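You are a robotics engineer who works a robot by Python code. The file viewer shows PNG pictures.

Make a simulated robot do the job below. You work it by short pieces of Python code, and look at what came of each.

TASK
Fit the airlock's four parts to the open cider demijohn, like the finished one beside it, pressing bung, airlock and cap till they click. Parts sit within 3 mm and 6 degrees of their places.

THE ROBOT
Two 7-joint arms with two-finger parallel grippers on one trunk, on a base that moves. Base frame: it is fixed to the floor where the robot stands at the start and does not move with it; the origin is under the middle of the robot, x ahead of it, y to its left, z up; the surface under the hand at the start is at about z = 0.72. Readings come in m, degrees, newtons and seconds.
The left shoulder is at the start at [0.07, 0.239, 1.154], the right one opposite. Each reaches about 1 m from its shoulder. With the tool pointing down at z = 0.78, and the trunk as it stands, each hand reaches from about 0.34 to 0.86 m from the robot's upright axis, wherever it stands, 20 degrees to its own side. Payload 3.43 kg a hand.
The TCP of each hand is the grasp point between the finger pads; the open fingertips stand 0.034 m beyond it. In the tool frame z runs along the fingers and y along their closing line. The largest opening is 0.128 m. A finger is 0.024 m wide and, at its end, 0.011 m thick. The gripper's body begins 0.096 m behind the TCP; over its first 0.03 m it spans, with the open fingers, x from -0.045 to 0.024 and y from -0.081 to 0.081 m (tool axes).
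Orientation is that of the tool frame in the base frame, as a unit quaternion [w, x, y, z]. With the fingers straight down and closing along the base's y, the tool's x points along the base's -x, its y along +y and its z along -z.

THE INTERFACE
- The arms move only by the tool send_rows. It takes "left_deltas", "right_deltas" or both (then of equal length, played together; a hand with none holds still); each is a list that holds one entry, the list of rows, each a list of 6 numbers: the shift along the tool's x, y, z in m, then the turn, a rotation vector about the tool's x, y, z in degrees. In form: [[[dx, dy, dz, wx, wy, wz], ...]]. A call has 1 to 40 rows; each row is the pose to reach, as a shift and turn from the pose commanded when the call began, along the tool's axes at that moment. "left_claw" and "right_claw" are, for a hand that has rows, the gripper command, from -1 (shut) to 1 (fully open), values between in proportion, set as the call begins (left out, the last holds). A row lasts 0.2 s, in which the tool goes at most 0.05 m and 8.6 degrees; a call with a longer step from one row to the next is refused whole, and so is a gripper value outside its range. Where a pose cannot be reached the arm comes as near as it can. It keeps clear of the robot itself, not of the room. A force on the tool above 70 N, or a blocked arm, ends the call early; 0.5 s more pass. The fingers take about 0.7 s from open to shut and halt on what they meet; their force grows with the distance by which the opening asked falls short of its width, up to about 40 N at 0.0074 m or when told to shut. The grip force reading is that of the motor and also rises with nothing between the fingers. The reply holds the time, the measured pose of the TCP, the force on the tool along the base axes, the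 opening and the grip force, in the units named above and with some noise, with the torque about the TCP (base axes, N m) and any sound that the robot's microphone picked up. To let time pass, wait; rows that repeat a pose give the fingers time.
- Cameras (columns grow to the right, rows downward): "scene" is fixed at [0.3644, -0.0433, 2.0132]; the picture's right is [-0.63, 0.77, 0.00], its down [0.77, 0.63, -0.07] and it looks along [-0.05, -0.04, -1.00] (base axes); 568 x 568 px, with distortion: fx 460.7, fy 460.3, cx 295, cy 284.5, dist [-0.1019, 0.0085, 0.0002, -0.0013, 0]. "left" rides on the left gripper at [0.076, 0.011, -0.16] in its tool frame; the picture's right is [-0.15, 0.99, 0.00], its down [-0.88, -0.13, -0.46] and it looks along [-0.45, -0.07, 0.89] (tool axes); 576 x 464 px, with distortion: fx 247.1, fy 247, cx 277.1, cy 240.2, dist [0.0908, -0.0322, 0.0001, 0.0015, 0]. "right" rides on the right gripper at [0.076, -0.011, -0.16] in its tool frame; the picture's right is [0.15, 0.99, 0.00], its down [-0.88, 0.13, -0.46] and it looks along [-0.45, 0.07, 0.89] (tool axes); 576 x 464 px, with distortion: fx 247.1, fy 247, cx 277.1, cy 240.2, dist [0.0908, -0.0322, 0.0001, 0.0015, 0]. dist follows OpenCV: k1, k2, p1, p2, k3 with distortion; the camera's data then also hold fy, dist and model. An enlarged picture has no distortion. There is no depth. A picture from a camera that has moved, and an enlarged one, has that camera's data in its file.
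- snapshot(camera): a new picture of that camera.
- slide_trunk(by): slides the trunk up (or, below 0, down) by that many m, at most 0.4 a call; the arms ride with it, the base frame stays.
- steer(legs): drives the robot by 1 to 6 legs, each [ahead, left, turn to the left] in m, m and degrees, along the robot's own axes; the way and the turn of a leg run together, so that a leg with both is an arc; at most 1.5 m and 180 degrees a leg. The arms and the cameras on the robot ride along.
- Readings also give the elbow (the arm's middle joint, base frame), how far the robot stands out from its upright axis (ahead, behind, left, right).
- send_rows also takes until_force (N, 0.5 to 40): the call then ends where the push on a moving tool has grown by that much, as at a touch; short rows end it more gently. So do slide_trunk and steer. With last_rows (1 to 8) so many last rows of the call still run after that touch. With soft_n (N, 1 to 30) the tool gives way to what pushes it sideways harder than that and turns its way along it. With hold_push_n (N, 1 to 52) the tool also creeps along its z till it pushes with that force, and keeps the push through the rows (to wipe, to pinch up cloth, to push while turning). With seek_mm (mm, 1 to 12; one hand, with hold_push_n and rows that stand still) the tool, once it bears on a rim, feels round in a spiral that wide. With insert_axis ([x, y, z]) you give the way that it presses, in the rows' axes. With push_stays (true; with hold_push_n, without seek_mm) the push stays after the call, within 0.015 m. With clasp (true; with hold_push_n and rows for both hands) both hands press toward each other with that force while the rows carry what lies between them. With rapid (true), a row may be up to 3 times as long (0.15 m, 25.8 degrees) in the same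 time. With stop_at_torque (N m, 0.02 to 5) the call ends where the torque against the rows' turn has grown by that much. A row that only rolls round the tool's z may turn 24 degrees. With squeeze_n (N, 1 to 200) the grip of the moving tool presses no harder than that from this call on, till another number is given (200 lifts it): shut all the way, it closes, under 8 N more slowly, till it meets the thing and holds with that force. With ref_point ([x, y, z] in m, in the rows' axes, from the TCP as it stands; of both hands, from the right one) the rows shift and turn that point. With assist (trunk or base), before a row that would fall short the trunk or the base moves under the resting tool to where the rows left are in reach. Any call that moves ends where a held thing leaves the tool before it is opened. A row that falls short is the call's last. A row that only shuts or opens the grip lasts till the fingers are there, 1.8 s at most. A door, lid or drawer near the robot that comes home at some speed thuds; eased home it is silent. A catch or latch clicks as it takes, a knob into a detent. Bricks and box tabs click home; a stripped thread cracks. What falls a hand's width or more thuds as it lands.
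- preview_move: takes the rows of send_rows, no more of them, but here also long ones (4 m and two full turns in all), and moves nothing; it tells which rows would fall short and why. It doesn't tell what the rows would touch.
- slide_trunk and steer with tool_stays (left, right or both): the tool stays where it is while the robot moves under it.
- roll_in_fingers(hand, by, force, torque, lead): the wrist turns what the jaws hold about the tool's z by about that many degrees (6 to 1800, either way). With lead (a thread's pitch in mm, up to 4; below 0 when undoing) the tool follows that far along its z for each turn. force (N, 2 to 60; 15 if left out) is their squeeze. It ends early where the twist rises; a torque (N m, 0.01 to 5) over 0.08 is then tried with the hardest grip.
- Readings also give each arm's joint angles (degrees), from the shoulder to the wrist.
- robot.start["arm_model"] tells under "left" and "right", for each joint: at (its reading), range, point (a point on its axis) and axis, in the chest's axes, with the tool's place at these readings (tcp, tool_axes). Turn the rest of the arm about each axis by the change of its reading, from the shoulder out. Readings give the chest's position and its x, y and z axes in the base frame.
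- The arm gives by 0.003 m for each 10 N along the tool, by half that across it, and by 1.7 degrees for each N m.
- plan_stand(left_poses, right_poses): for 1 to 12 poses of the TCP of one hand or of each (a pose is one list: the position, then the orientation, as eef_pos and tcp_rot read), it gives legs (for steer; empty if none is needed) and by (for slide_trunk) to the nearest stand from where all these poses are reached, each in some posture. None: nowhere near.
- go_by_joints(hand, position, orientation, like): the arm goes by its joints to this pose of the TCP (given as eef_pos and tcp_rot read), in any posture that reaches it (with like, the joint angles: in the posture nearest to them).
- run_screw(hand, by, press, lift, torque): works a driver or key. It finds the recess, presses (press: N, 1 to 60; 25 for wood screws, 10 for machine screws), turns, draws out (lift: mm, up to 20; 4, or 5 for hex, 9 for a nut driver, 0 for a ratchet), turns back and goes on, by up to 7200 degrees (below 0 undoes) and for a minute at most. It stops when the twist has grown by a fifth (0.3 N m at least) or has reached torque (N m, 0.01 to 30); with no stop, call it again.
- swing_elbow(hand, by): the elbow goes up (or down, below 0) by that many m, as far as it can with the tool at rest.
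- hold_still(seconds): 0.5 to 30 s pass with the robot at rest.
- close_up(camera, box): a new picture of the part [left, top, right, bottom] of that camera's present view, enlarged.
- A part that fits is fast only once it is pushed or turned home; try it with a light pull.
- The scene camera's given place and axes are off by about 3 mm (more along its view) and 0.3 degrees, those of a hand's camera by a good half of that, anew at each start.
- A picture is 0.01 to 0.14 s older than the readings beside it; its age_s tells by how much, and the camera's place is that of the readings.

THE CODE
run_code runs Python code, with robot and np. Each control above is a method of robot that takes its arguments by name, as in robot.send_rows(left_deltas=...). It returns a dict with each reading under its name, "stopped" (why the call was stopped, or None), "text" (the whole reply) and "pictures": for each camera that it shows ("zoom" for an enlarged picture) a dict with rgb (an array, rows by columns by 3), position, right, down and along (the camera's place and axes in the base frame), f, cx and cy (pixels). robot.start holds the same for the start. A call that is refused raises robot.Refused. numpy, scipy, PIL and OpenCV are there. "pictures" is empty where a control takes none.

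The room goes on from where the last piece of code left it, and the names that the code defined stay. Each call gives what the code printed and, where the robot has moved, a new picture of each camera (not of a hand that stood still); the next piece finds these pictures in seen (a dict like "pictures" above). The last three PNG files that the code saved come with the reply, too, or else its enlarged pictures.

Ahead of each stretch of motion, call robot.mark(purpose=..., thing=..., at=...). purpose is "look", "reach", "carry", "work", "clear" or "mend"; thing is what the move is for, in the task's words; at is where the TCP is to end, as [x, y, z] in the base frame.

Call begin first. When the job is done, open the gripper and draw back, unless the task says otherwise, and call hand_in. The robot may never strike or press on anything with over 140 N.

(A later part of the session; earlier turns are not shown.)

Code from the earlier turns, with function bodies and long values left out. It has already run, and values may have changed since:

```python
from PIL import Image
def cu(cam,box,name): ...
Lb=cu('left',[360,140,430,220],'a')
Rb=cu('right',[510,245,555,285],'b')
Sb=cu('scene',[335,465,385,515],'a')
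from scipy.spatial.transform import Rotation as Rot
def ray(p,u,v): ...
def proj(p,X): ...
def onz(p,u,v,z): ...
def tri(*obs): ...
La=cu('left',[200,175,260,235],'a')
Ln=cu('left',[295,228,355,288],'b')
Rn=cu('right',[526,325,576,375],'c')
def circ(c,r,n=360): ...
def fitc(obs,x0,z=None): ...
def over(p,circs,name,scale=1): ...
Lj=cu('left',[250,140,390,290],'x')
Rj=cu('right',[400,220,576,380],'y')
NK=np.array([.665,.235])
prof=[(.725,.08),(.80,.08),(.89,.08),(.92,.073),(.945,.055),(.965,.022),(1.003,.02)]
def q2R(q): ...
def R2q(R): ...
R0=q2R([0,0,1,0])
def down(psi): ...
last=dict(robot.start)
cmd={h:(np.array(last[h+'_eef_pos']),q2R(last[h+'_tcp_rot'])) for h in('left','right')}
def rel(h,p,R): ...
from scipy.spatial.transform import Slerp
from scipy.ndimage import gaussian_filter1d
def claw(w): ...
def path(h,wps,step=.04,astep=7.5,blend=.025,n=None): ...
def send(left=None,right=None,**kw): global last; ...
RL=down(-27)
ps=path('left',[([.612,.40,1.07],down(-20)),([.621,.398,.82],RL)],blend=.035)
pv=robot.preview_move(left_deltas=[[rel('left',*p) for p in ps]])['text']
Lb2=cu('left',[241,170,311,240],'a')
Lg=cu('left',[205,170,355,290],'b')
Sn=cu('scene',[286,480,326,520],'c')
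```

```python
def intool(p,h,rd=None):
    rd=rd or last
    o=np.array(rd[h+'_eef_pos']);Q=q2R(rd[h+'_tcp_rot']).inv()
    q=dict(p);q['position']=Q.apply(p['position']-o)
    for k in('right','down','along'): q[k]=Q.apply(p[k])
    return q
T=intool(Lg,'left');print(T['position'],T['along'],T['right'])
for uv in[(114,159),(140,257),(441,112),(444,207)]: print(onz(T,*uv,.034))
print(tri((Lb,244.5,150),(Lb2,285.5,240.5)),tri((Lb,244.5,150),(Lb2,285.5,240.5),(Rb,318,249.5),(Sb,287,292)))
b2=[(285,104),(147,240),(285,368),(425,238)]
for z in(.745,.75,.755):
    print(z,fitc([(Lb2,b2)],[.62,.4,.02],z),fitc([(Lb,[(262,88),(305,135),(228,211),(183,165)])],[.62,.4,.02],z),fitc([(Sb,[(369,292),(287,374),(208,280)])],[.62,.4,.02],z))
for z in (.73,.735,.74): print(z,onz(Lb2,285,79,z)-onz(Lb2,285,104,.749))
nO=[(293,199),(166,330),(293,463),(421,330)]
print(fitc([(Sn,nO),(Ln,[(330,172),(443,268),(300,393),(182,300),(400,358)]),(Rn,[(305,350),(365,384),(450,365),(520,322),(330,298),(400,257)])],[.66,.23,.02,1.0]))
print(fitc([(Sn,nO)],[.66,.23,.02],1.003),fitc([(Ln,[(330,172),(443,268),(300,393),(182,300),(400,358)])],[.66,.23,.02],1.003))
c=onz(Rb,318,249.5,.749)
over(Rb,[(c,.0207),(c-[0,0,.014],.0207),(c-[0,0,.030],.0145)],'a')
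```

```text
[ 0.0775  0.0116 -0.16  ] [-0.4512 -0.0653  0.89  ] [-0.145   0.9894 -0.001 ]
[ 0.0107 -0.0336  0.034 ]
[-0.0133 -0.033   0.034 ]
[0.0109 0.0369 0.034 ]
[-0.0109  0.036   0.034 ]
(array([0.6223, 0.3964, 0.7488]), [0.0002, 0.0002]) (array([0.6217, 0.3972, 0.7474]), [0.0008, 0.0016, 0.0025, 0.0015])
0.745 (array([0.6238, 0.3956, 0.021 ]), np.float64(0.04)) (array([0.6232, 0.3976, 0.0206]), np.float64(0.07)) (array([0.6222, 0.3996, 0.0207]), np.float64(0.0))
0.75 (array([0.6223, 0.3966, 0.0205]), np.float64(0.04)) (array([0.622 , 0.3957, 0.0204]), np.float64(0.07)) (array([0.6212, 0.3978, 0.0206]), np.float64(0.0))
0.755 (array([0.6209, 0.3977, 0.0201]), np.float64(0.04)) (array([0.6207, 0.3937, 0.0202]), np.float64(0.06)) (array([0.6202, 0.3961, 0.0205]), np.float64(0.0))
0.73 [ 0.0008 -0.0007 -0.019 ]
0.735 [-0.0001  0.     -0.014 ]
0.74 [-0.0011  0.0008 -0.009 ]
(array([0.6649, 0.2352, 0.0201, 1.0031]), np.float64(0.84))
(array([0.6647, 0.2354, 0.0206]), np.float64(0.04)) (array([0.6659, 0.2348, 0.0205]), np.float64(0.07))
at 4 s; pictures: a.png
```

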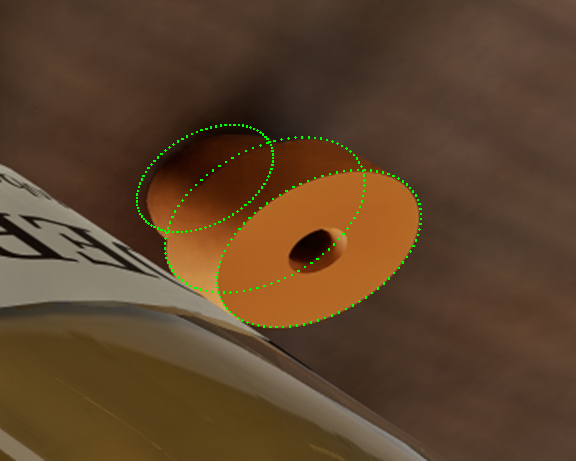

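```python
print(Lg['position'],Lb2['position'],seen['left']['position'])
robot.mark(purpose='reach',thing='bung',at=[.622,.3945,.7705])
r=send(left=path('left',[([.622,.3945,.7705],RL)],n=4))
if not r['stopped']:
    r=send(left=[cmd['left']],left_claw=-1)
    Lg=cu('left',[225,170,345,266],'a')
```

```text
[0.557  0.4442 0.9808] [0.557  0.4442 0.9808] [0.557  0.4442 0.9808]
t: 5.3
left_eef_pos: [0.6218, 0.3956, 0.772]
left_tcp_rot: [-0.002, 0.234, 0.972, 0.001]
left_wrist_force: [-0.6, 0.2, 0.3]
left_torque: [0.02, -0.01, -0.02]
left_grip_width: 0.0681
left_grip_force: 0.1
left_joint angles: [77.4, 54.2, -93.1, 90.7, -97.8, 76.9, -169.4]
left_elbow: [0.3416, 0.5658, 1.0911]
right_eef_pos: [0.4292, -0.2958, 1.1511]
right_tcp_rot: [-0.001, 0.0, 1.0, 0.0]
right_wrist_force: [0.4, 0.5, -0.1]
right_torque: [0.01, -0.02, 0.01]
right_grip_width: 0.1281
right_grip_force: 0.0
right_joint angles: [104.2, 55.8, -64.8, 123.0, -61.0, 115.1, -104.4]
right_elbow: [0.3261, -0.5771, 1.2292]
left joints allow a turn about the tool's z of: [0.0, -340.0]
trunk travel left (down, up): [-0.634, 0.306]
robot x, y, heading: [0.0011, 0.0009, -0.1]
stands out: [0.677, 0.299, 0.643, 0.656]
chest position: [0.0037, 0.001, 1.1528]
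chest axes: [[1.0, 0.0, -0.0038], [0.0, 1.0, -0.0001], [0.0038, 0.0001, 1.0]]
t: 6.5
left_eef_pos: [0.622, 0.3953, 0.7718]
left_tcp_rot: [-0.002, 0.234, 0.972, 0.001]
left_wrist_force: [0.4, -0.7, 0.7]
left_mean force: [-0.02, -0.14, 0.03]
left_torque: [0.0, -0.05, 0.01]
left_grip_width: 0.0397
left_grip_force: 39.4
left_joint angles: [77.4, 54.2, -93.1, 90.6, -97.8, 76.9, -169.5]
left_elbow: [0.3416, 0.5658, 1.0911]
right_eef_pos: [0.4292, -0.2958, 1.1511]
right_tcp_rot: [-0.001, 0.0, 1.0, 0.0]
right_wrist_force: [-0.2, -0.1, -0.1]
right_mean force: [-0.21, -0.23, 0.02]
right_torque: [0.0, -0.01, 0.03]
right_grip_width: 0.1281
right_grip_force: 0.1
right_joint angles: [104.2, 55.8, -64.8, 122.9, -61.0, 115.1, -104.5]
right_elbow: [0.3261, -0.5771, 1.2292]
left joints allow a turn about the tool's z of: [0.0, -340.0]
trunk travel left (down, up): [-0.634, 0.306]
robot x, y, heading: [0.0011, 0.0009, -0.1]
stands out: [0.677, 0.299, 0.642, 0.656]
chest position: [0.0036, 0.001, 1.1528]
chest axes: [[1.0, 0.0, -0.0038], [0.0, 1.0, -0.0002], [0.0038, 0.0002, 1.0]]
at 7 s; pictures: scene, left, a.png
```

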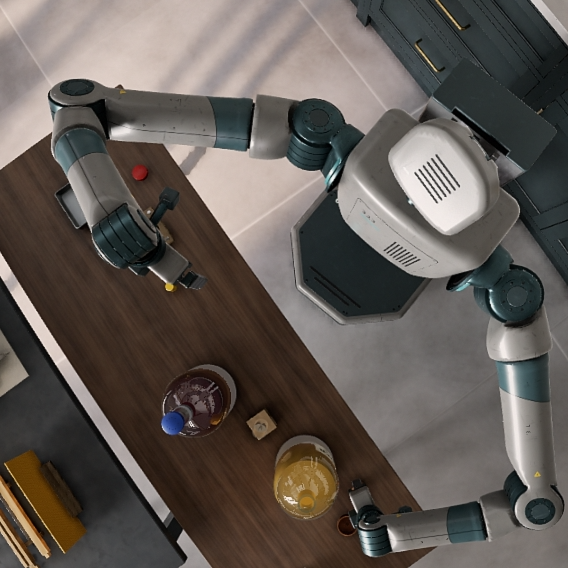

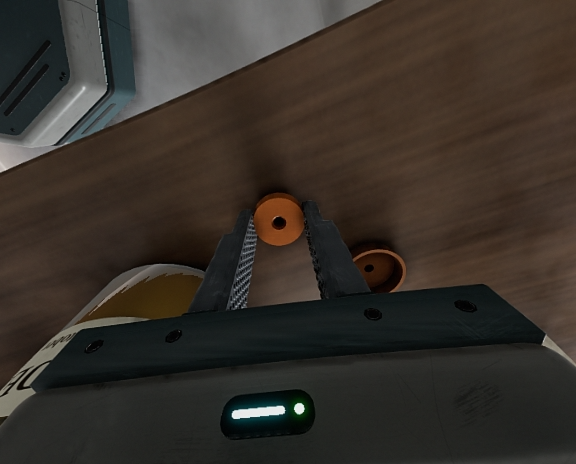

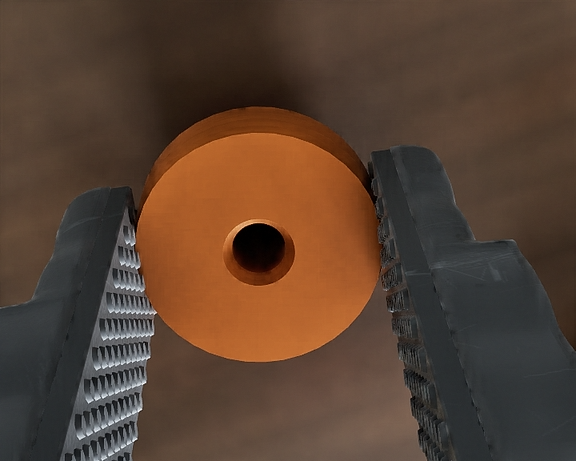

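```python
b3=[(258,133),(136,250),(259,362),(382,248)]
print(tri((Lb,244.5,150),(Lb2,285.5,240.5),(Lg,259,252.5)))
for z in(.747,.749,.751):print(fitc([(Lg,b3)],[.62,.4,.02],z))
bc=fitc([(Lg,b3)],[.62,.4,.02],.749)[0]
offB=np.array([bc[0],bc[1],.749])-Lg['position'];print(offB, bc[:2]-last['left_eef_pos'][:2])
tg=np.array([.6655,.235,1.08])-[*(bc[:2]-cmd['left'][0][:2]),0];print(tg)
ps=path('left',[([.622,.392,1.10],down(-24)),([tg[0],tg[1]+.01,1.095],down(-24)),(tg,down(-24))],blend=.03)
pv=robot.preview_move(left_deltas=[[rel('left',*p) for p in ps]])['text'];print(pv)
TB=intool(Lg,'left')
if 'every row' in pv:
    robot.mark(purpose='carry',thing='bung',at=[tg[0],tg[1],1.04])
    r=send(left=ps)
    Lh=cu('left',[225,160,345,256],'a'); Rh=cu('right',[516,315,576,400],'b')
```

```text
(array([0.6224, 0.3962, 0.7495]), [0.0004, 0.0003, 0.0005])
(array([0.6238, 0.3953, 0.0206]), np.float64(0.08))
(array([0.6231, 0.3958, 0.0203]), np.float64(0.08))
(array([0.6224, 0.3963, 0.0201]), np.float64(0.08))
[ 0.0636 -0.0434 -0.1814] [0.0011 0.0005]
[0.6644 0.2337 1.08  ]
every row is in reach
t: 10.1
left_eef_pos: [0.6634, 0.2349, 1.0809]
left_tcp_rot: [0.0, 0.207, 0.978, 0.001]
left_wrist_force: [-0.3, 0.6, 0.2]
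left_torque: [-0.02, -0.02, 0.01]
left_grip_width: 0.0397
left_grip_force: 40.3
left_joint angles: [102.7, 36.1, -84.9, 85.1, -81.0, 103.2, -153.6]
left_elbow: [0.4256, 0.464, 1.2375]
right_eef_pos: [0.4298, -0.2955, 1.1514]
right_tcp_rot: [-0.001, 0.0, 1.0, 0.0]
right_wrist_force: [-0.2, -0.1, 0.4]
right_torque: [0.01, -0.01, 0.01]
right_grip_width: 0.1281
right_grip_force: 0.0
right_joint angles: [104.2, 55.9, -64.8, 123.1, -61.0, 115.0, -104.4]
right_elbow: [0.3254, -0.5786, 1.2347]
left joints allow a turn about the tool's z of: [10.0, -330.0]
trunk travel left (down, up): [-0.634, 0.306]
robot x, y, heading: [0.0011, 0.0009, -0.1]
stands out: [0.718, 0.299, 0.542, 0.657]
chest position: [0.0043, -0.0008, 1.1536]
chest axes: [[1.0, 0.0, -0.004], [0.0, 1.0, 0.0004], [0.004, -0.0004, 1.0]]
at 10 s; pictures: scene, left, a.png, b.png
```

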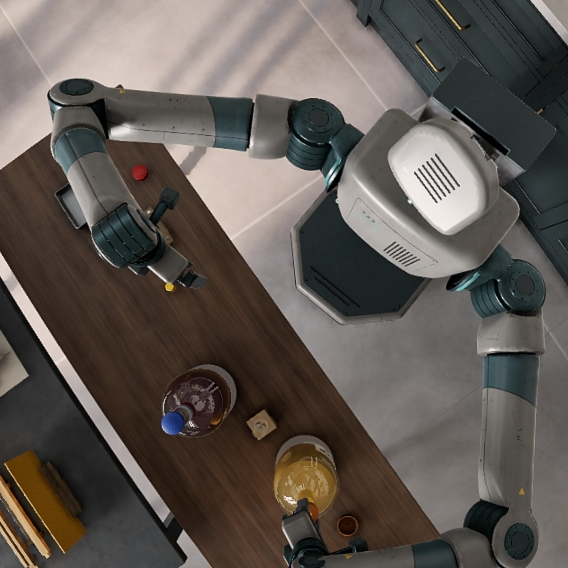

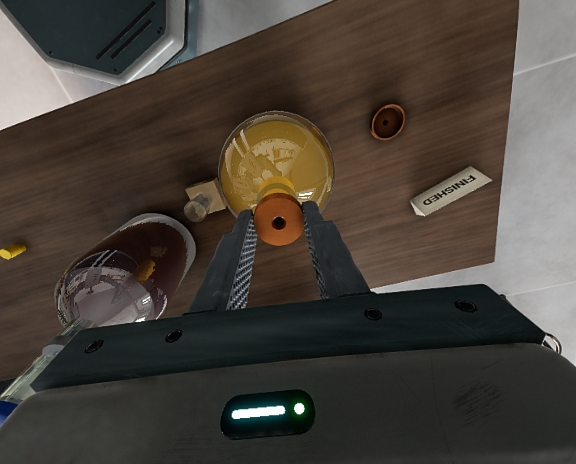

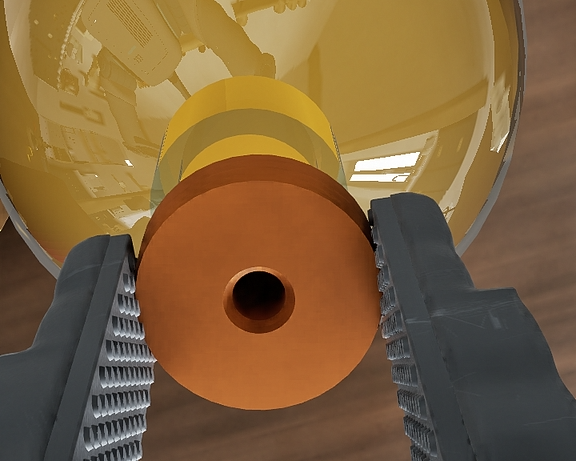

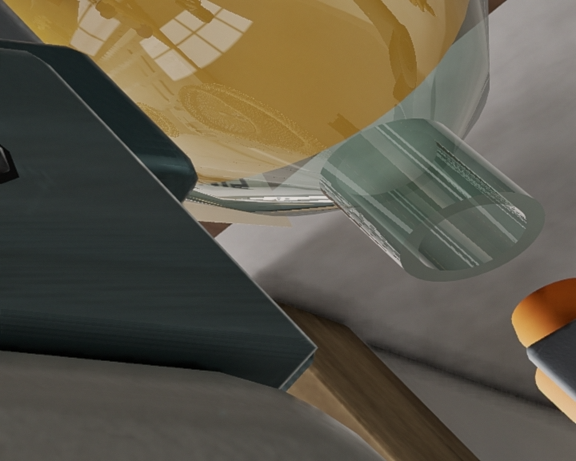

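```python
nh=[(245,109),(151,197),(345,185),(175,140),(315,135)]
for z in(1.001,1.003,1.005): print('neck',z,fitc([(Lh,nh)],[.665,.235,.02],z))
print(fitc([(Lh,nh),(Ln,[(330,172),(443,268),(300,393),(182,300),(400,358)])],[.665,.235,.02,1.003]))
zb=Lh['position'][2]-.1814
print('bung',zb,fitc([(Lh,[(258,181),(136,298),(259,410),(382,296)])],[.665,.235,.02],zb))
nc=fitc([(Lh,nh)],[.665,.235,.02],1.003)[0]
over(Lh,[((nc[0],nc[1],1.003),nc[2]),((nc[0],nc[1],1.003),.0153),((nc[0],nc[1],.968),nc[2])],'a',2)
La2=cu('left',[175,172,231,228],'b')
```

```text
neck 1.001 (array([0.6651, 0.2331, 0.0205]), np.float64(0.1))
neck 1.003 (array([0.6645, 0.2335, 0.0203]), np.float64(0.09))
neck 1.005 (array([0.6639, 0.2339, 0.0202]), np.float64(0.09))
(array([0.6635, 0.2342, 0.0201, 1.0068]), np.float64(0.13))
bung 1.059 (array([0.6632, 0.2363, 0.0203]), np.float64(0.08))
at 10 s; pictures: a.png, b.png
```

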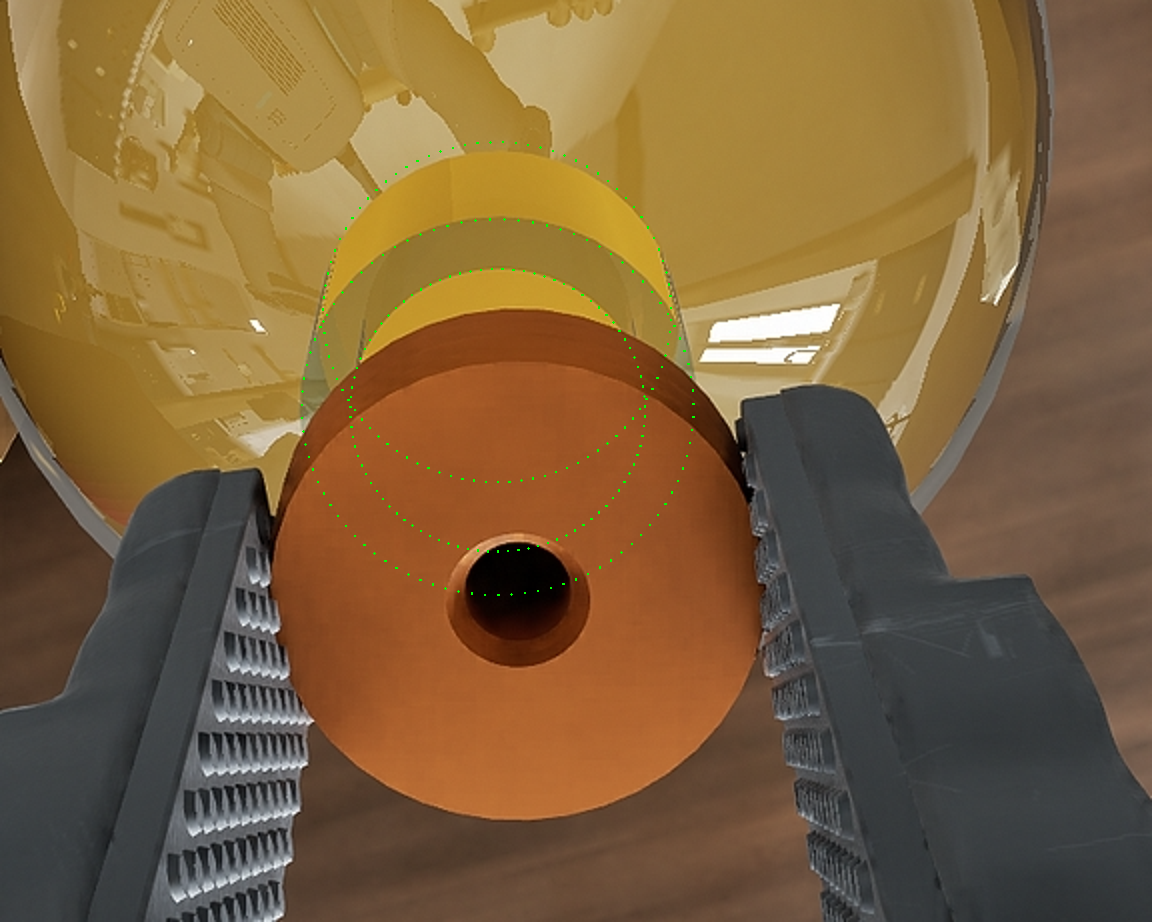

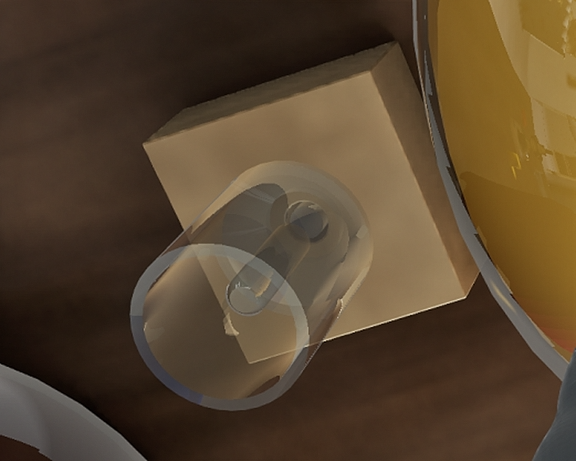

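```python
def brief(r,hs=('left','right')):
    print('\n'.join(l for l in r['text'].split('\n') if not any(k in l for k in('elbow','chest','stands out','joints allow')) and not any(l.startswith(o+'_') for o in('left','right') if o not in hs)))
def send(left=None,right=None,**kw):
    global last
    a={}
    for h,ps in(('left',left),('right',right)):
        if ps is not None: a[h+'_deltas']=[[rel(h,p,R) for p,R in ps]]
    r=robot.send_rows(**a,**kw); last=r
    for h,ps in(('left',left),('right',right)):
        if ps is not None:
            if r['stopped'] or 'hold_push_n' in kw or 'soft_n' in kw: cmd[h]=(np.array(r[h+'_eef_pos']),cmd[h][1] if 'soft_n' not in kw and (cmd[h][1].inv()*q2R(r[h+'_tcp_rot'])).magnitude()<.015 else q2R(r[h+'_tcp_rot']))
            else: cmd[h]=ps[-1]
    print('STOP:',r['stopped']);brief(r,[k[:-7] for k in a]); return r
def by(h,d,n=None,**k): return path(h,[(cmd[h][0]+np.array(d),cmd[h][1])],n=n,**k)
robot.mark(purpose='carry',thing='bung',at=[.6645,.2325,1.041])
r=send(left=by('left',[.0009,-.0025,-.021],n=3))
r=send(left=by('left',[0,0,-.022],n=7),until_force=6)
Lh=cu('left',[225,160,345,256],'a'); Rh=cu('right',[526,325,576,385],'b')
```

```text
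STOP: None
t: 11.1
left_eef_pos: [0.6652, 0.2313, 1.0608]
left_tcp_rot: [0.0, 0.207, 0.978, 0.001]
left_wrist_force: [-0.4, -0.7, -0.7]
left_torque: [-0.02, 0.0, 0.01]
left_grip_width: 0.0397
left_grip_force: 39.9
left_joint angles: [101.0, 36.2, -85.3, 86.2, -82.1, 101.6, -152.9]
trunk travel left (down, up): [-0.634, 0.306]
robot x, y, heading: [0.0011, 0.0009, -0.1]
STOP: None
t: 12.6
left_eef_pos: [0.664, 0.2329, 1.0411]
left_tcp_rot: [0.001, 0.207, 0.978, 0.002]
left_wrist_force: [0.8, 1.5, 3.9]
left_torque: [0.03, 0.0, 0.02]
left_grip_width: 0.0397
left_grip_force: 40.0
left_joint angles: [99.4, 36.8, -85.6, 87.3, -83.3, 100.2, -152.6]
trunk travel left (down, up): [-0.634, 0.306]
robot x, y, heading: [0.0011, 0.0009, -0.1]
at 13 s; pictures: scene, left, a.png, b.png
```

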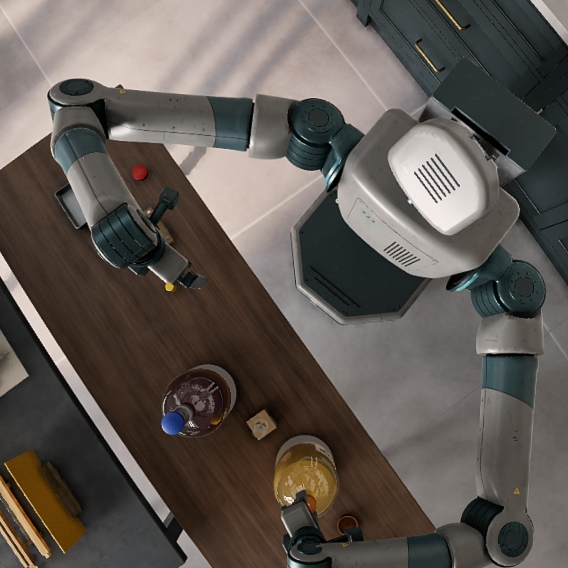

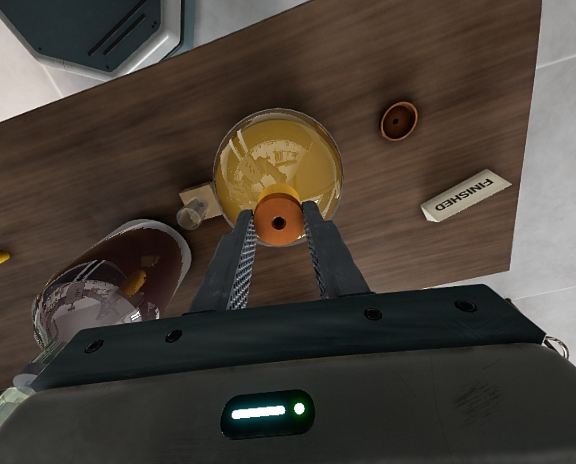

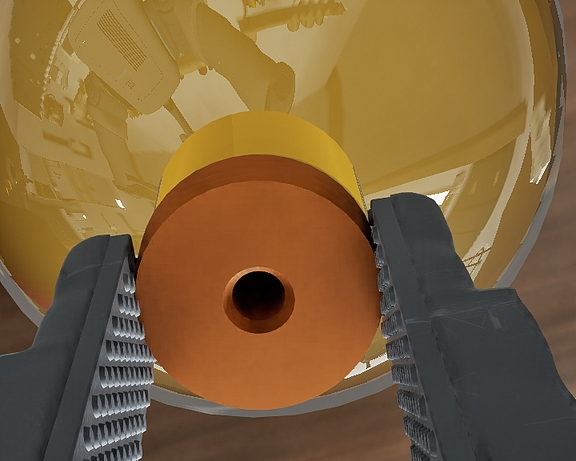

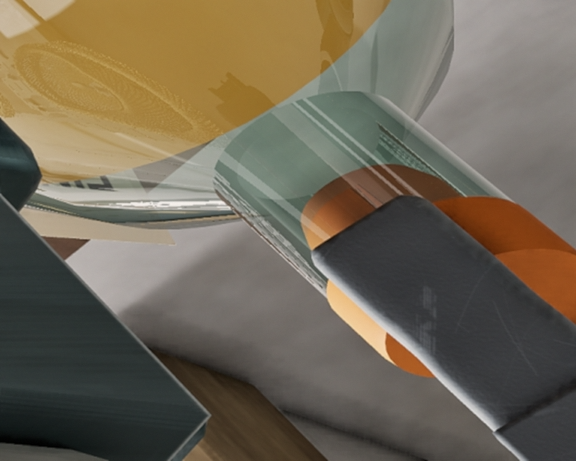

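```python
robot.mark(purpose='work',thing='bung',at=[.664,.233,1.038])
r=send(left=by('left',[0,0,-.011],n=6),until_force=26)
Lh=cu('left',[225,160,345,256],'a'); Rh=cu('right',[526,325,576,385],'b')
```

```text
STOP: None
t: 14.1
left_eef_pos: [0.6647, 0.2321, 1.0415]
left_tcp_rot: [0.003, 0.209, 0.978, 0.002]
left_wrist_force: [-0.1, 6.7, 27.9]
left_torque: [0.03, 0.16, -0.11]
left_grip_width: 0.0397
left_grip_force: 39.6
left_joint angles: [99.1, 36.7, -85.5, 86.9, -83.6, 100.0, -153.1]
trunk travel left (down, up): [-0.634, 0.306]
robot x, y, heading: [0.0011, 0.0009, -0.1]
heard: snap
at 14 s; pictures: scene, a.png, b.png
```

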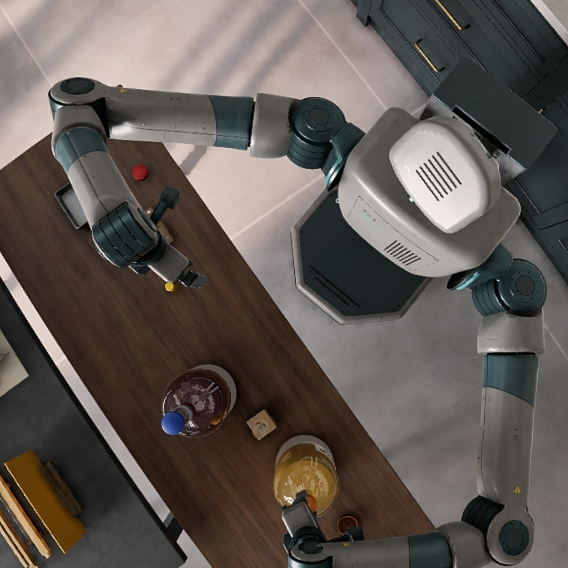

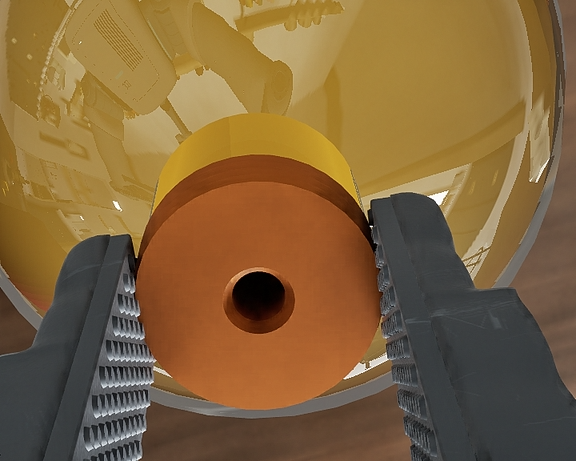

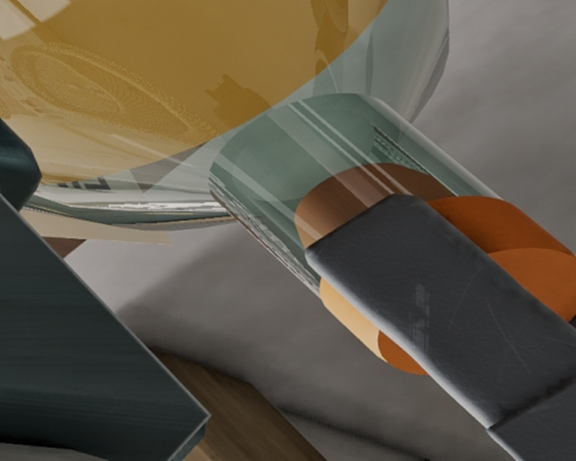

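```python
print(cmd['left'][0])
robot.mark(purpose='work',thing='bung',at=[.6647,.232,1.042])
ps=by('left',[0,0,.0155],n=4)
r=send(left=ps)
```

```text
[0.6653 0.2312 1.026 ]
STOP: None
t: 15.1
left_eef_pos: [0.6649, 0.2321, 1.0415]
left_tcp_rot: [0.0, 0.21, 0.978, 0.001]
left_wrist_force: [-2.4, 2.7, -2.9]
left_torque: [0.02, -0.05, -0.13]
left_grip_width: 0.0397
left_grip_force: 40.5
left_joint angles: [99.3, 36.7, -85.4, 87.1, -83.3, 100.4, -153.0]
trunk travel left (down, up): [-0.634, 0.306]
robot x, y, heading: [0.0011, 0.0009, -0.1]
at 15 s; pictures: scene
```

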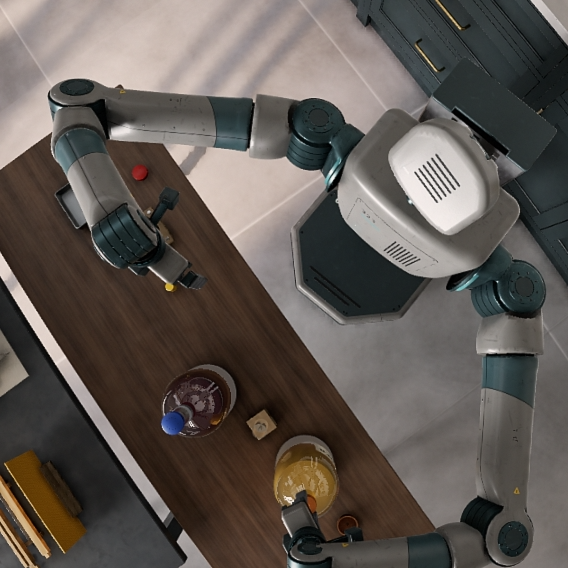

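```python
ps=by('left',[0,0,.0015],n=1)
r=send(left=ps)
print('airlock',fitc([(La,[(229,253),(150,325),(230,400),(307,328)]),(La2,[(210,243),(131,318),(230,410),(309,335)])],[.65,.07,.02,.83]))
print(tri((La,245,296),(La2,247,296)),tri((La,174,110),(La2,143,144)),tri((La,383,338),(La2,465,298)))
print(fitc([(La,[(278,175),(343,245),(225,193),(322,194)]),(La2,[(290,160),(373,245),(345,180),(235,180)])],[.65,.072,.019,.76]))
```

```text
STOP: None
t: 15.5
left_eef_pos: [0.6649, 0.2321, 1.0415]
left_tcp_rot: [0.0, 0.21, 0.978, 0.001]
left_wrist_force: [-2.7, 2.0, -6.9]
left_torque: [-0.02, -0.05, -0.1]
left_grip_width: 0.0397
left_grip_force: 40.4
left_joint angles: [99.3, 36.8, -85.4, 87.2, -83.3, 100.4, -152.9]
trunk travel left (down, up): [-0.634, 0.306]
robot x, y, heading: [0.0011, 0.0009, -0.1]
airlock (array([0.6507, 0.0733, 0.0188, 0.8297]), np.float64(0.13))
(array([0.6507, 0.0732, 0.8089]), [0.0001, 0.0001]) (array([0.6145, 0.0529, 0.757 ]), [0.0001, 0.0001]) (array([0.6867, 0.0941, 0.7569]), [0.0001, 0.0001])
(array([0.6502, 0.0742, 0.018 , 0.7676]), np.float64(0.28))
at 16 s; pictures: scene
```

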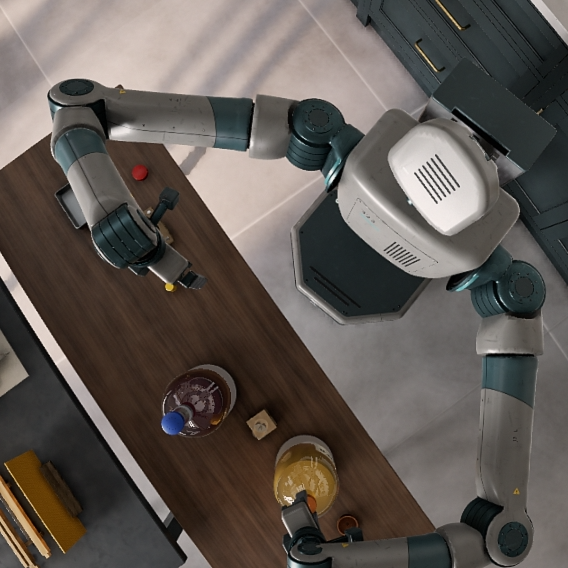

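```python
robot.mark(purpose='clear',thing='bung',at=[.665,.232,1.085])
r=send(left=by('left',[0,0,-.002],n=1),left_claw=claw(.066))
RA=down(-42)
ps=path('left',[([.665,.231,1.10],down(-26)),([.650,.072,1.09],RA),([.650,.072,.895],RA)],blend=.022)
print(np.array([p for p,_ in ps]))
pv=robot.preview_move(left_deltas=[[rel('left',*p) for p in ps]])['text'];print(pv)
if 'every row' in pv and r['left_grip_width']>.055:
    robot.mark(purpose='reach',thing='airlock',at=[.650,.072,.833])
    r=send(left=ps)
    La3=cu('left',[225,150,345,246],'a'); Rh=cu('right',[526,325,576,385],'b');Sn2=cu('scene',[286,480,326,520],'c')
```

```text
STOP: None
t: 17.1
left_eef_pos: [0.6643, 0.2318, 1.0428]
left_tcp_rot: [0.0, 0.207, 0.978, 0.001]
left_wrist_force: [1.0, -0.1, 0.7]
left_torque: [0.01, 0.04, 0.01]
left_grip_width: 0.0657
left_grip_force: 0.0
left_joint angles: [99.3, 36.8, -85.3, 87.1, -83.2, 100.5, -152.7]
trunk travel left (down, up): [-0.634, 0.306]
robot x, y, heading: [0.0011, 0.0009, -0.1]
[[0.6652 0.231  1.0558]
 [0.6648 0.2276 1.0823]
 [0.6627 0.2061 1.0968]
 [0.6593 0.1705 1.0962]
 [0.6558 0.1333 1.0938]
 [0.6524 0.0975 1.0901]
 [0.6503 0.0757 1.0733]
 [0.65   0.0721 1.0392]
 [0.65   0.072  1.0018]
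 [0.65   0.072  0.9643]
 [0.65   0.072  0.9268]
 [0.65   0.072  0.9044]
 [0.65   0.072  0.895 ]]
every row is in reach
STOP: None
t: 20.1
left_eef_pos: [0.6493, 0.0724, 0.8948]
left_tcp_rot: [0.001, 0.358, 0.934, 0.001]
left_wrist_force: [1.6, -0.1, 0.5]
left_torque: [-0.05, 0.0, 0.0]
left_grip_width: 0.0657
left_grip_force: 0.0
left_joint angles: [88.5, 21.8, -90.6, 88.2, -91.7, 88.6, -155.5]
trunk travel left (down, up): [-0.634, 0.306]
robot x, y, heading: [0.0011, 0.0009, -0.1]
at 20 s; pictures: scene, left, a.png, b.png, c.png
```

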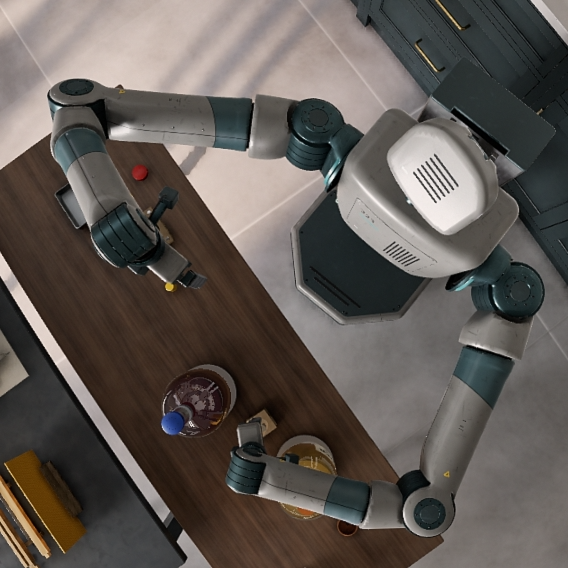

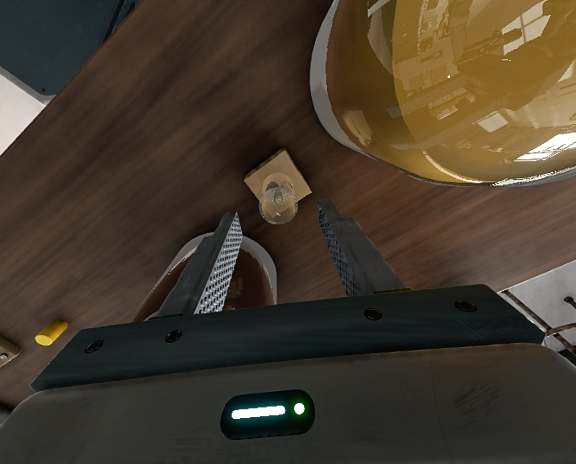

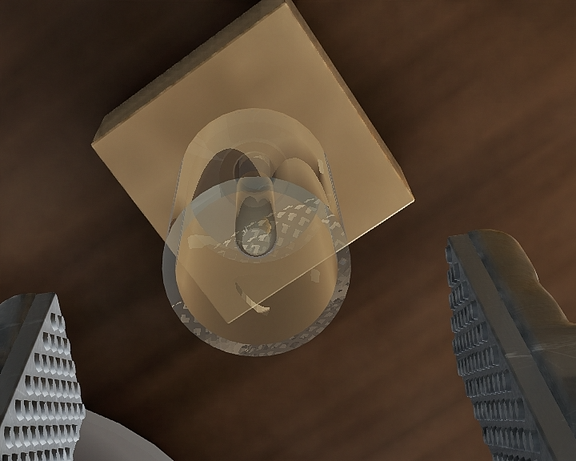

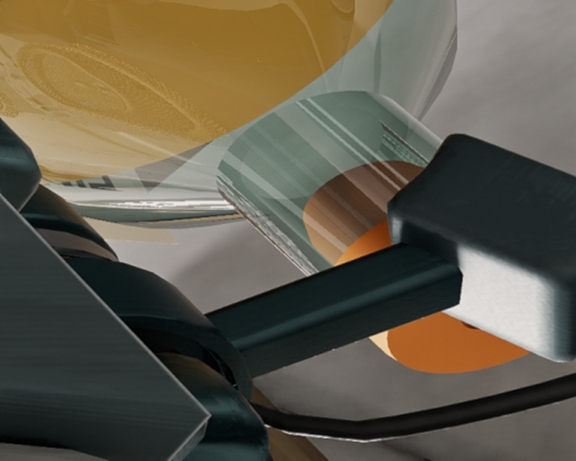

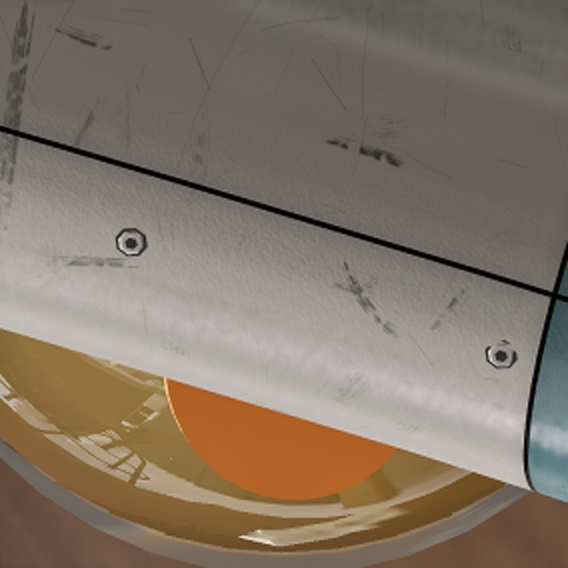

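```python
def fk(h,rd=None):
    rd=rd or last;m=robot.start['arm_model'][h]
    pts=[np.array(p) for p in m['point']]+[np.array(m['tcp'])];ax=[np.array(a) for a in m['axis']]
    for i in range(7):
        R=Rot.from_rotvec(ax[i]/np.linalg.norm(ax[i])*np.radians(rd[h+'_joint angles'][i]-m['at'][i]))
        for j in range(i+1,8): pts[j]=pts[i]+R.apply(pts[j]-pts[i])
        for j in range(i+1,7): ax[j]=R.apply(ax[j])
    return np.array(pts)@np.array(rd['chest axes'])+rd['chest position']
P=fk('left');print(P)
a3=[(255,177),(162,266),(256,356),(351,266)]
print(fitc([(La,[(229,253),(150,325),(230,400),(307,328)]),(La2,[(210,243),(131,318),(230,410),(309,335)]),(La3,a3)],[.65,.07,.02,.83]))
ac=fitc([(La3,a3)],[.65,.07,.02],.830)[0];print(ac)
print('TB cam',TB['position'],TB['along'],TB['right']); T=intool(La3,'left');print(T['position'],T['along'],T['right'])
zt=La3['position'][2]-.194
print('fingers',np.mean([onz(La3,*uv,zt) for uv in[(56,292),(86,413),(447,236),(458,356)]],0), [onz(La3,*uv,zt) for uv in[(56,292),(86,413),(447,236),(458,356)]])
print(La3['position']+cmd['left'][1].apply([-.0781,-.0100,.194]))
```

```text
[[0.071  0.1634 1.1528]
 [0.071  0.2395 1.1529]
 [0.1903 0.2873 1.1498]
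 [0.4808 0.3684 1.1417]
 [0.5538 0.2827 1.1386]
 [0.6452 0.073  1.1336]
 [0.6456 0.073  1.0786]
 [0.6468 0.0729 0.8976]]
(array([0.6516, 0.0716, 0.019 , 0.8267]), np.float64(0.65))
[0.6512 0.0714 0.0187]
TB cam [ 0.0763  0.0108 -0.1583] [-0.4531 -0.0661  0.889 ] [-0.1456  0.9894 -0.0005]
[ 0.0769  0.0109 -0.1609] [-0.4515 -0.0673  0.8897] [-0.146   0.9892  0.0006]
fingers [0.6509 0.0722 0.8616] [array([0.6198, 0.0547, 0.8616]), array([0.6375, 0.0391, 0.8616]), array([0.6648, 0.1049, 0.8616]), array([0.6816, 0.0902, 0.8616])]
[0.6503 0.072  0.8616]
at 20 s; pictures: none, as the robot has not moved
```

```python
robot.mark(purpose='reach',thing='airlock',at=[.6507,.0714,.833])
r=send(left=path('left',[([.6507,.0714,.832],RA)],n=4))
if not r['stopped']:
    r=send(left=[cmd['left']],left_claw=-1,squeeze_n=32)
    La4=cu('left',[225,165,345,261],'a')
```

```text
STOP: None
t: 21.4
left_eef_pos: [0.6518, 0.071, 0.8331]
left_tcp_rot: [0.001, 0.358, 0.934, 0.001]
left_wrist_force: [-0.3, -0.1, 0.4]
left_torque: [0.0, 0.02, 0.03]
left_grip_width: 0.0657
left_grip_force: 0.1
left_joint angles: [83.7, 21.3, -92.8, 86.6, -95.9, 84.4, -156.2]
trunk travel left (down, up): [-0.634, 0.306]
robot x, y, heading: [0.0011, 0.0009, -0.1]
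STOP: None
t: 22.7
left_eef_pos: [0.6509, 0.0728, 0.8319]
left_tcp_rot: [-0.001, 0.358, 0.934, 0.002]
left_wrist_force: [-0.2, 0.5, 0.8]
left_mean force: [0.07, 0.08, -0.06]
left_torque: [0.0, -0.02, -0.02]
left_grip_width: 0.0367
left_grip_force: 30.5
left_joint angles: [83.7, 21.2, -92.9, 86.3, -95.7, 84.6, -156.4]
trunk travel left (down, up): [-0.634, 0.306]
robot x, y, heading: [0.0011, 0.0009, -0.1]
at 23 s; pictures: scene, left, a.png
```

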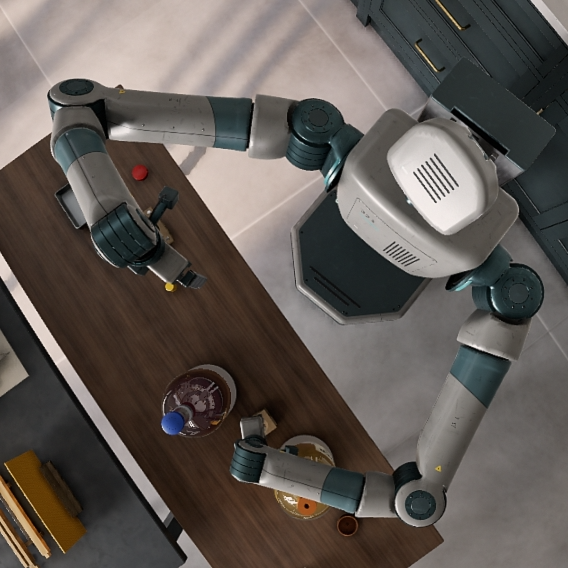

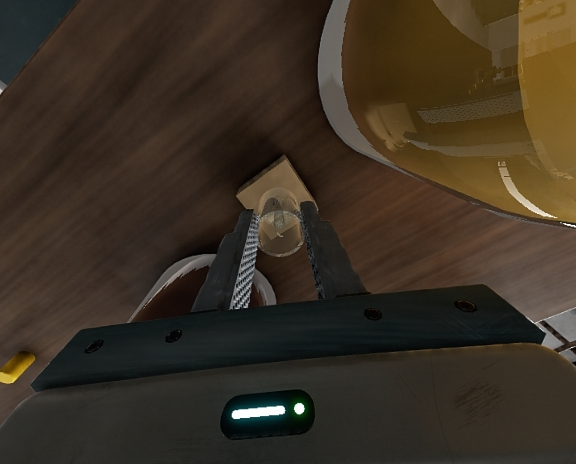

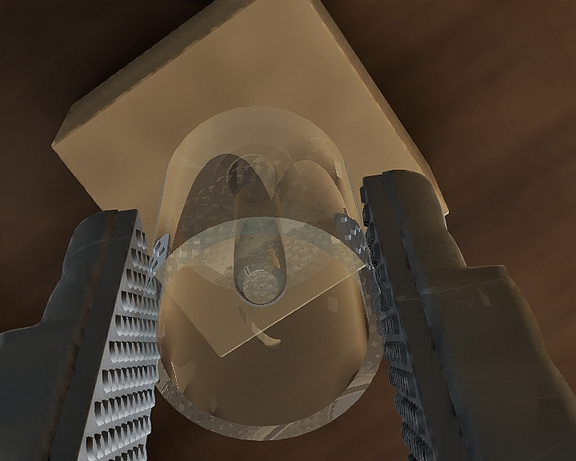

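```python
a4=[(265,217),(153,330),(268,441),(384,330)]
print(fitc([(La4,a4)],[.65,.07,.02],.830),tri((La4,52,145),(La3,92,144),(La2,143,144),(La,174,110)))
save=cmd['left']
p1=by('left',[0,0,.045],n=3); p1=[(save[0]+[0,0,d],RA) for d in(.008,.024,.05)]
cmd['left']=p1[-1]
RI=down(-30)
p2=path('left',[([.651,.075,1.175],down(-38)),([.664,.225,1.175],RI),([.664,.2328,1.165],RI)],blend=.025)
cmd['left']=save
ps=p1+p2[1:]
ps[3]=((ps[2][0]+ps[4][0])/2-[0,0,.003],ps[3][1])
print(np.array([p for p,_ in ps]))
pv=robot.preview_move(left_deltas=[[rel('left',*p) for p in ps]])['text'];print(pv)
if 'every row' in pv:
    robot.mark(purpose='carry',thing='airlock',at=[.664,.233,1.10])
    r=send(left=ps)
    La5=cu('left',[235,160,325,265],'a'); Rh=cu('right',[526,335,576,395],'b')
```

```text
(array([0.6528, 0.0722, 0.0179]), np.float64(0.64)) (array([0.6152, 0.0506, 0.7534]), [0.0013, 0.0006, 0.001, 0.0011])
[[0.6507 0.0714 0.84  ]
 [0.6507 0.0714 0.856 ]
 [0.6507 0.0714 0.882 ]
 [0.6507 0.0719 0.9206]
 [0.6508 0.0724 0.9653]
 [0.6508 0.0729 1.0032]
 [0.6509 0.0734 1.041 ]
 [0.6509 0.0738 1.0789]
 [0.6509 0.0744 1.1167]
 [0.6512 0.0776 1.1517]
 [0.6528 0.0959 1.1714]
 [0.6558 0.1302 1.1749]
 [0.659  0.1678 1.1749]
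 [0.6621 0.2045 1.1728]
 [0.6635 0.2247 1.1678]
 [0.664  0.2328 1.165 ]]
every row is in reach
STOP: None
t: 26.4
left_eef_pos: [0.663, 0.2327, 1.1664]
left_tcp_rot: [0.002, 0.257, 0.966, 0.004]
left_wrist_force: [-0.9, -0.4, 0.3]
left_torque: [-0.01, 0.0, -0.04]
left_grip_width: 0.0366
left_grip_force: 30.6
left_joint angles: [113.7, 33.1, -91.0, 78.0, -73.2, 105.5, -162.9]
trunk travel left (down, up): [-0.634, 0.306]
robot x, y, heading: [0.0011, 0.0009, -0.1]
at 26 s; pictures: scene, left, a.png, b.png
```

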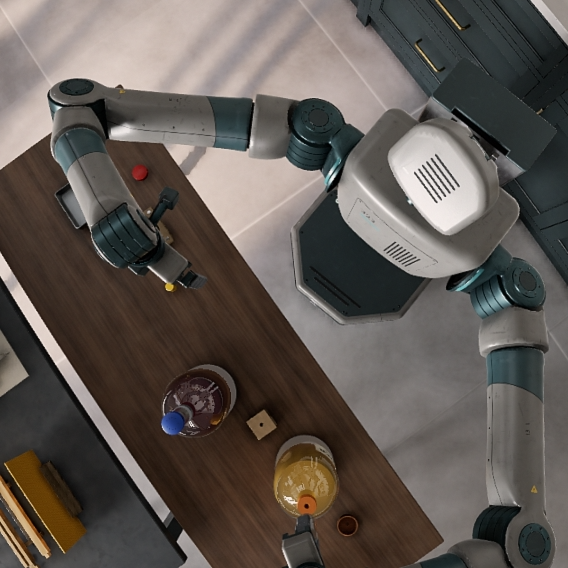

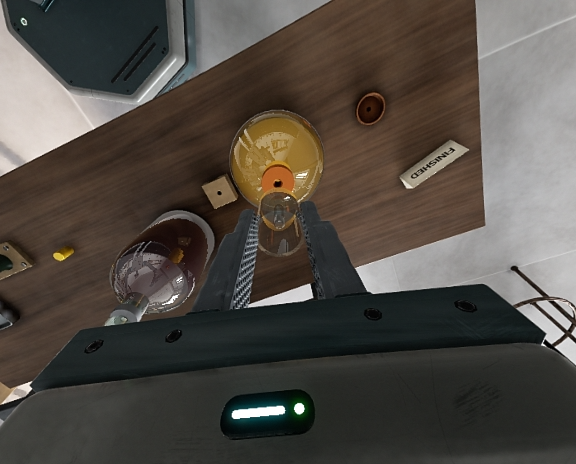

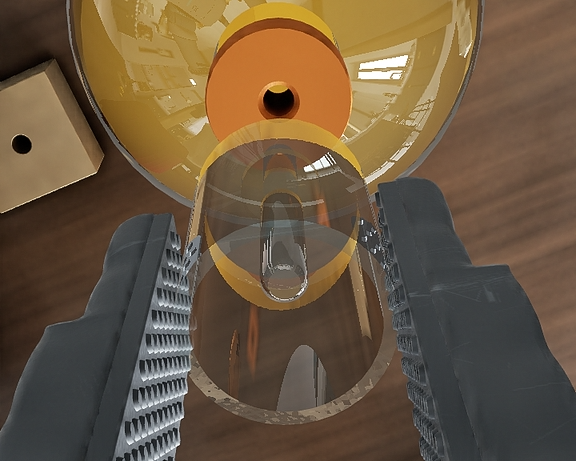

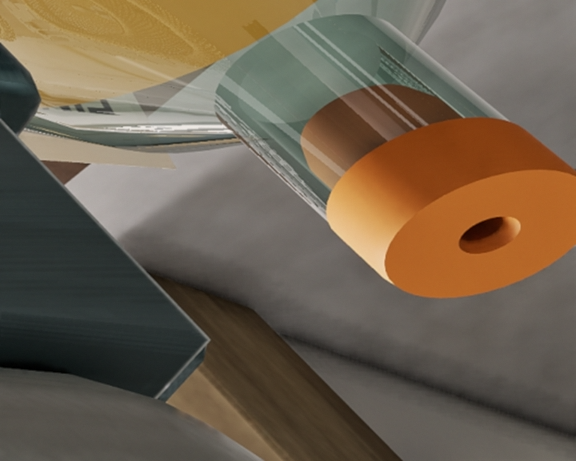

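```python
La6=cu('left',[250,162,306,222],'x');La7=cu('left',[250,200,310,262],'y')
Image.open('x.png').resize((1152,922),Image.BICUBIC).save('a.png');Image.open('y.png').resize((1152,922),Image.BICUBIC).save('b.png')
Sn2=cu('scene',[280,490,336,546],'c')
print(La6['position'],La6['along'],La6['right'],La4['position'],La4['along'],La4['right'],La3['position'])
```

```text
[0.6016 0.2799 1.3253] [ 0.3633 -0.2762 -0.8898] [0.619  0.7853 0.0089] [0.6013 0.13   0.9909] [ 0.2895 -0.3484 -0.8916] [0.7702 0.6379 0.0008] [0.599  0.1317 1.0556]
at 26 s; pictures: a.png, b.png, c.png
```

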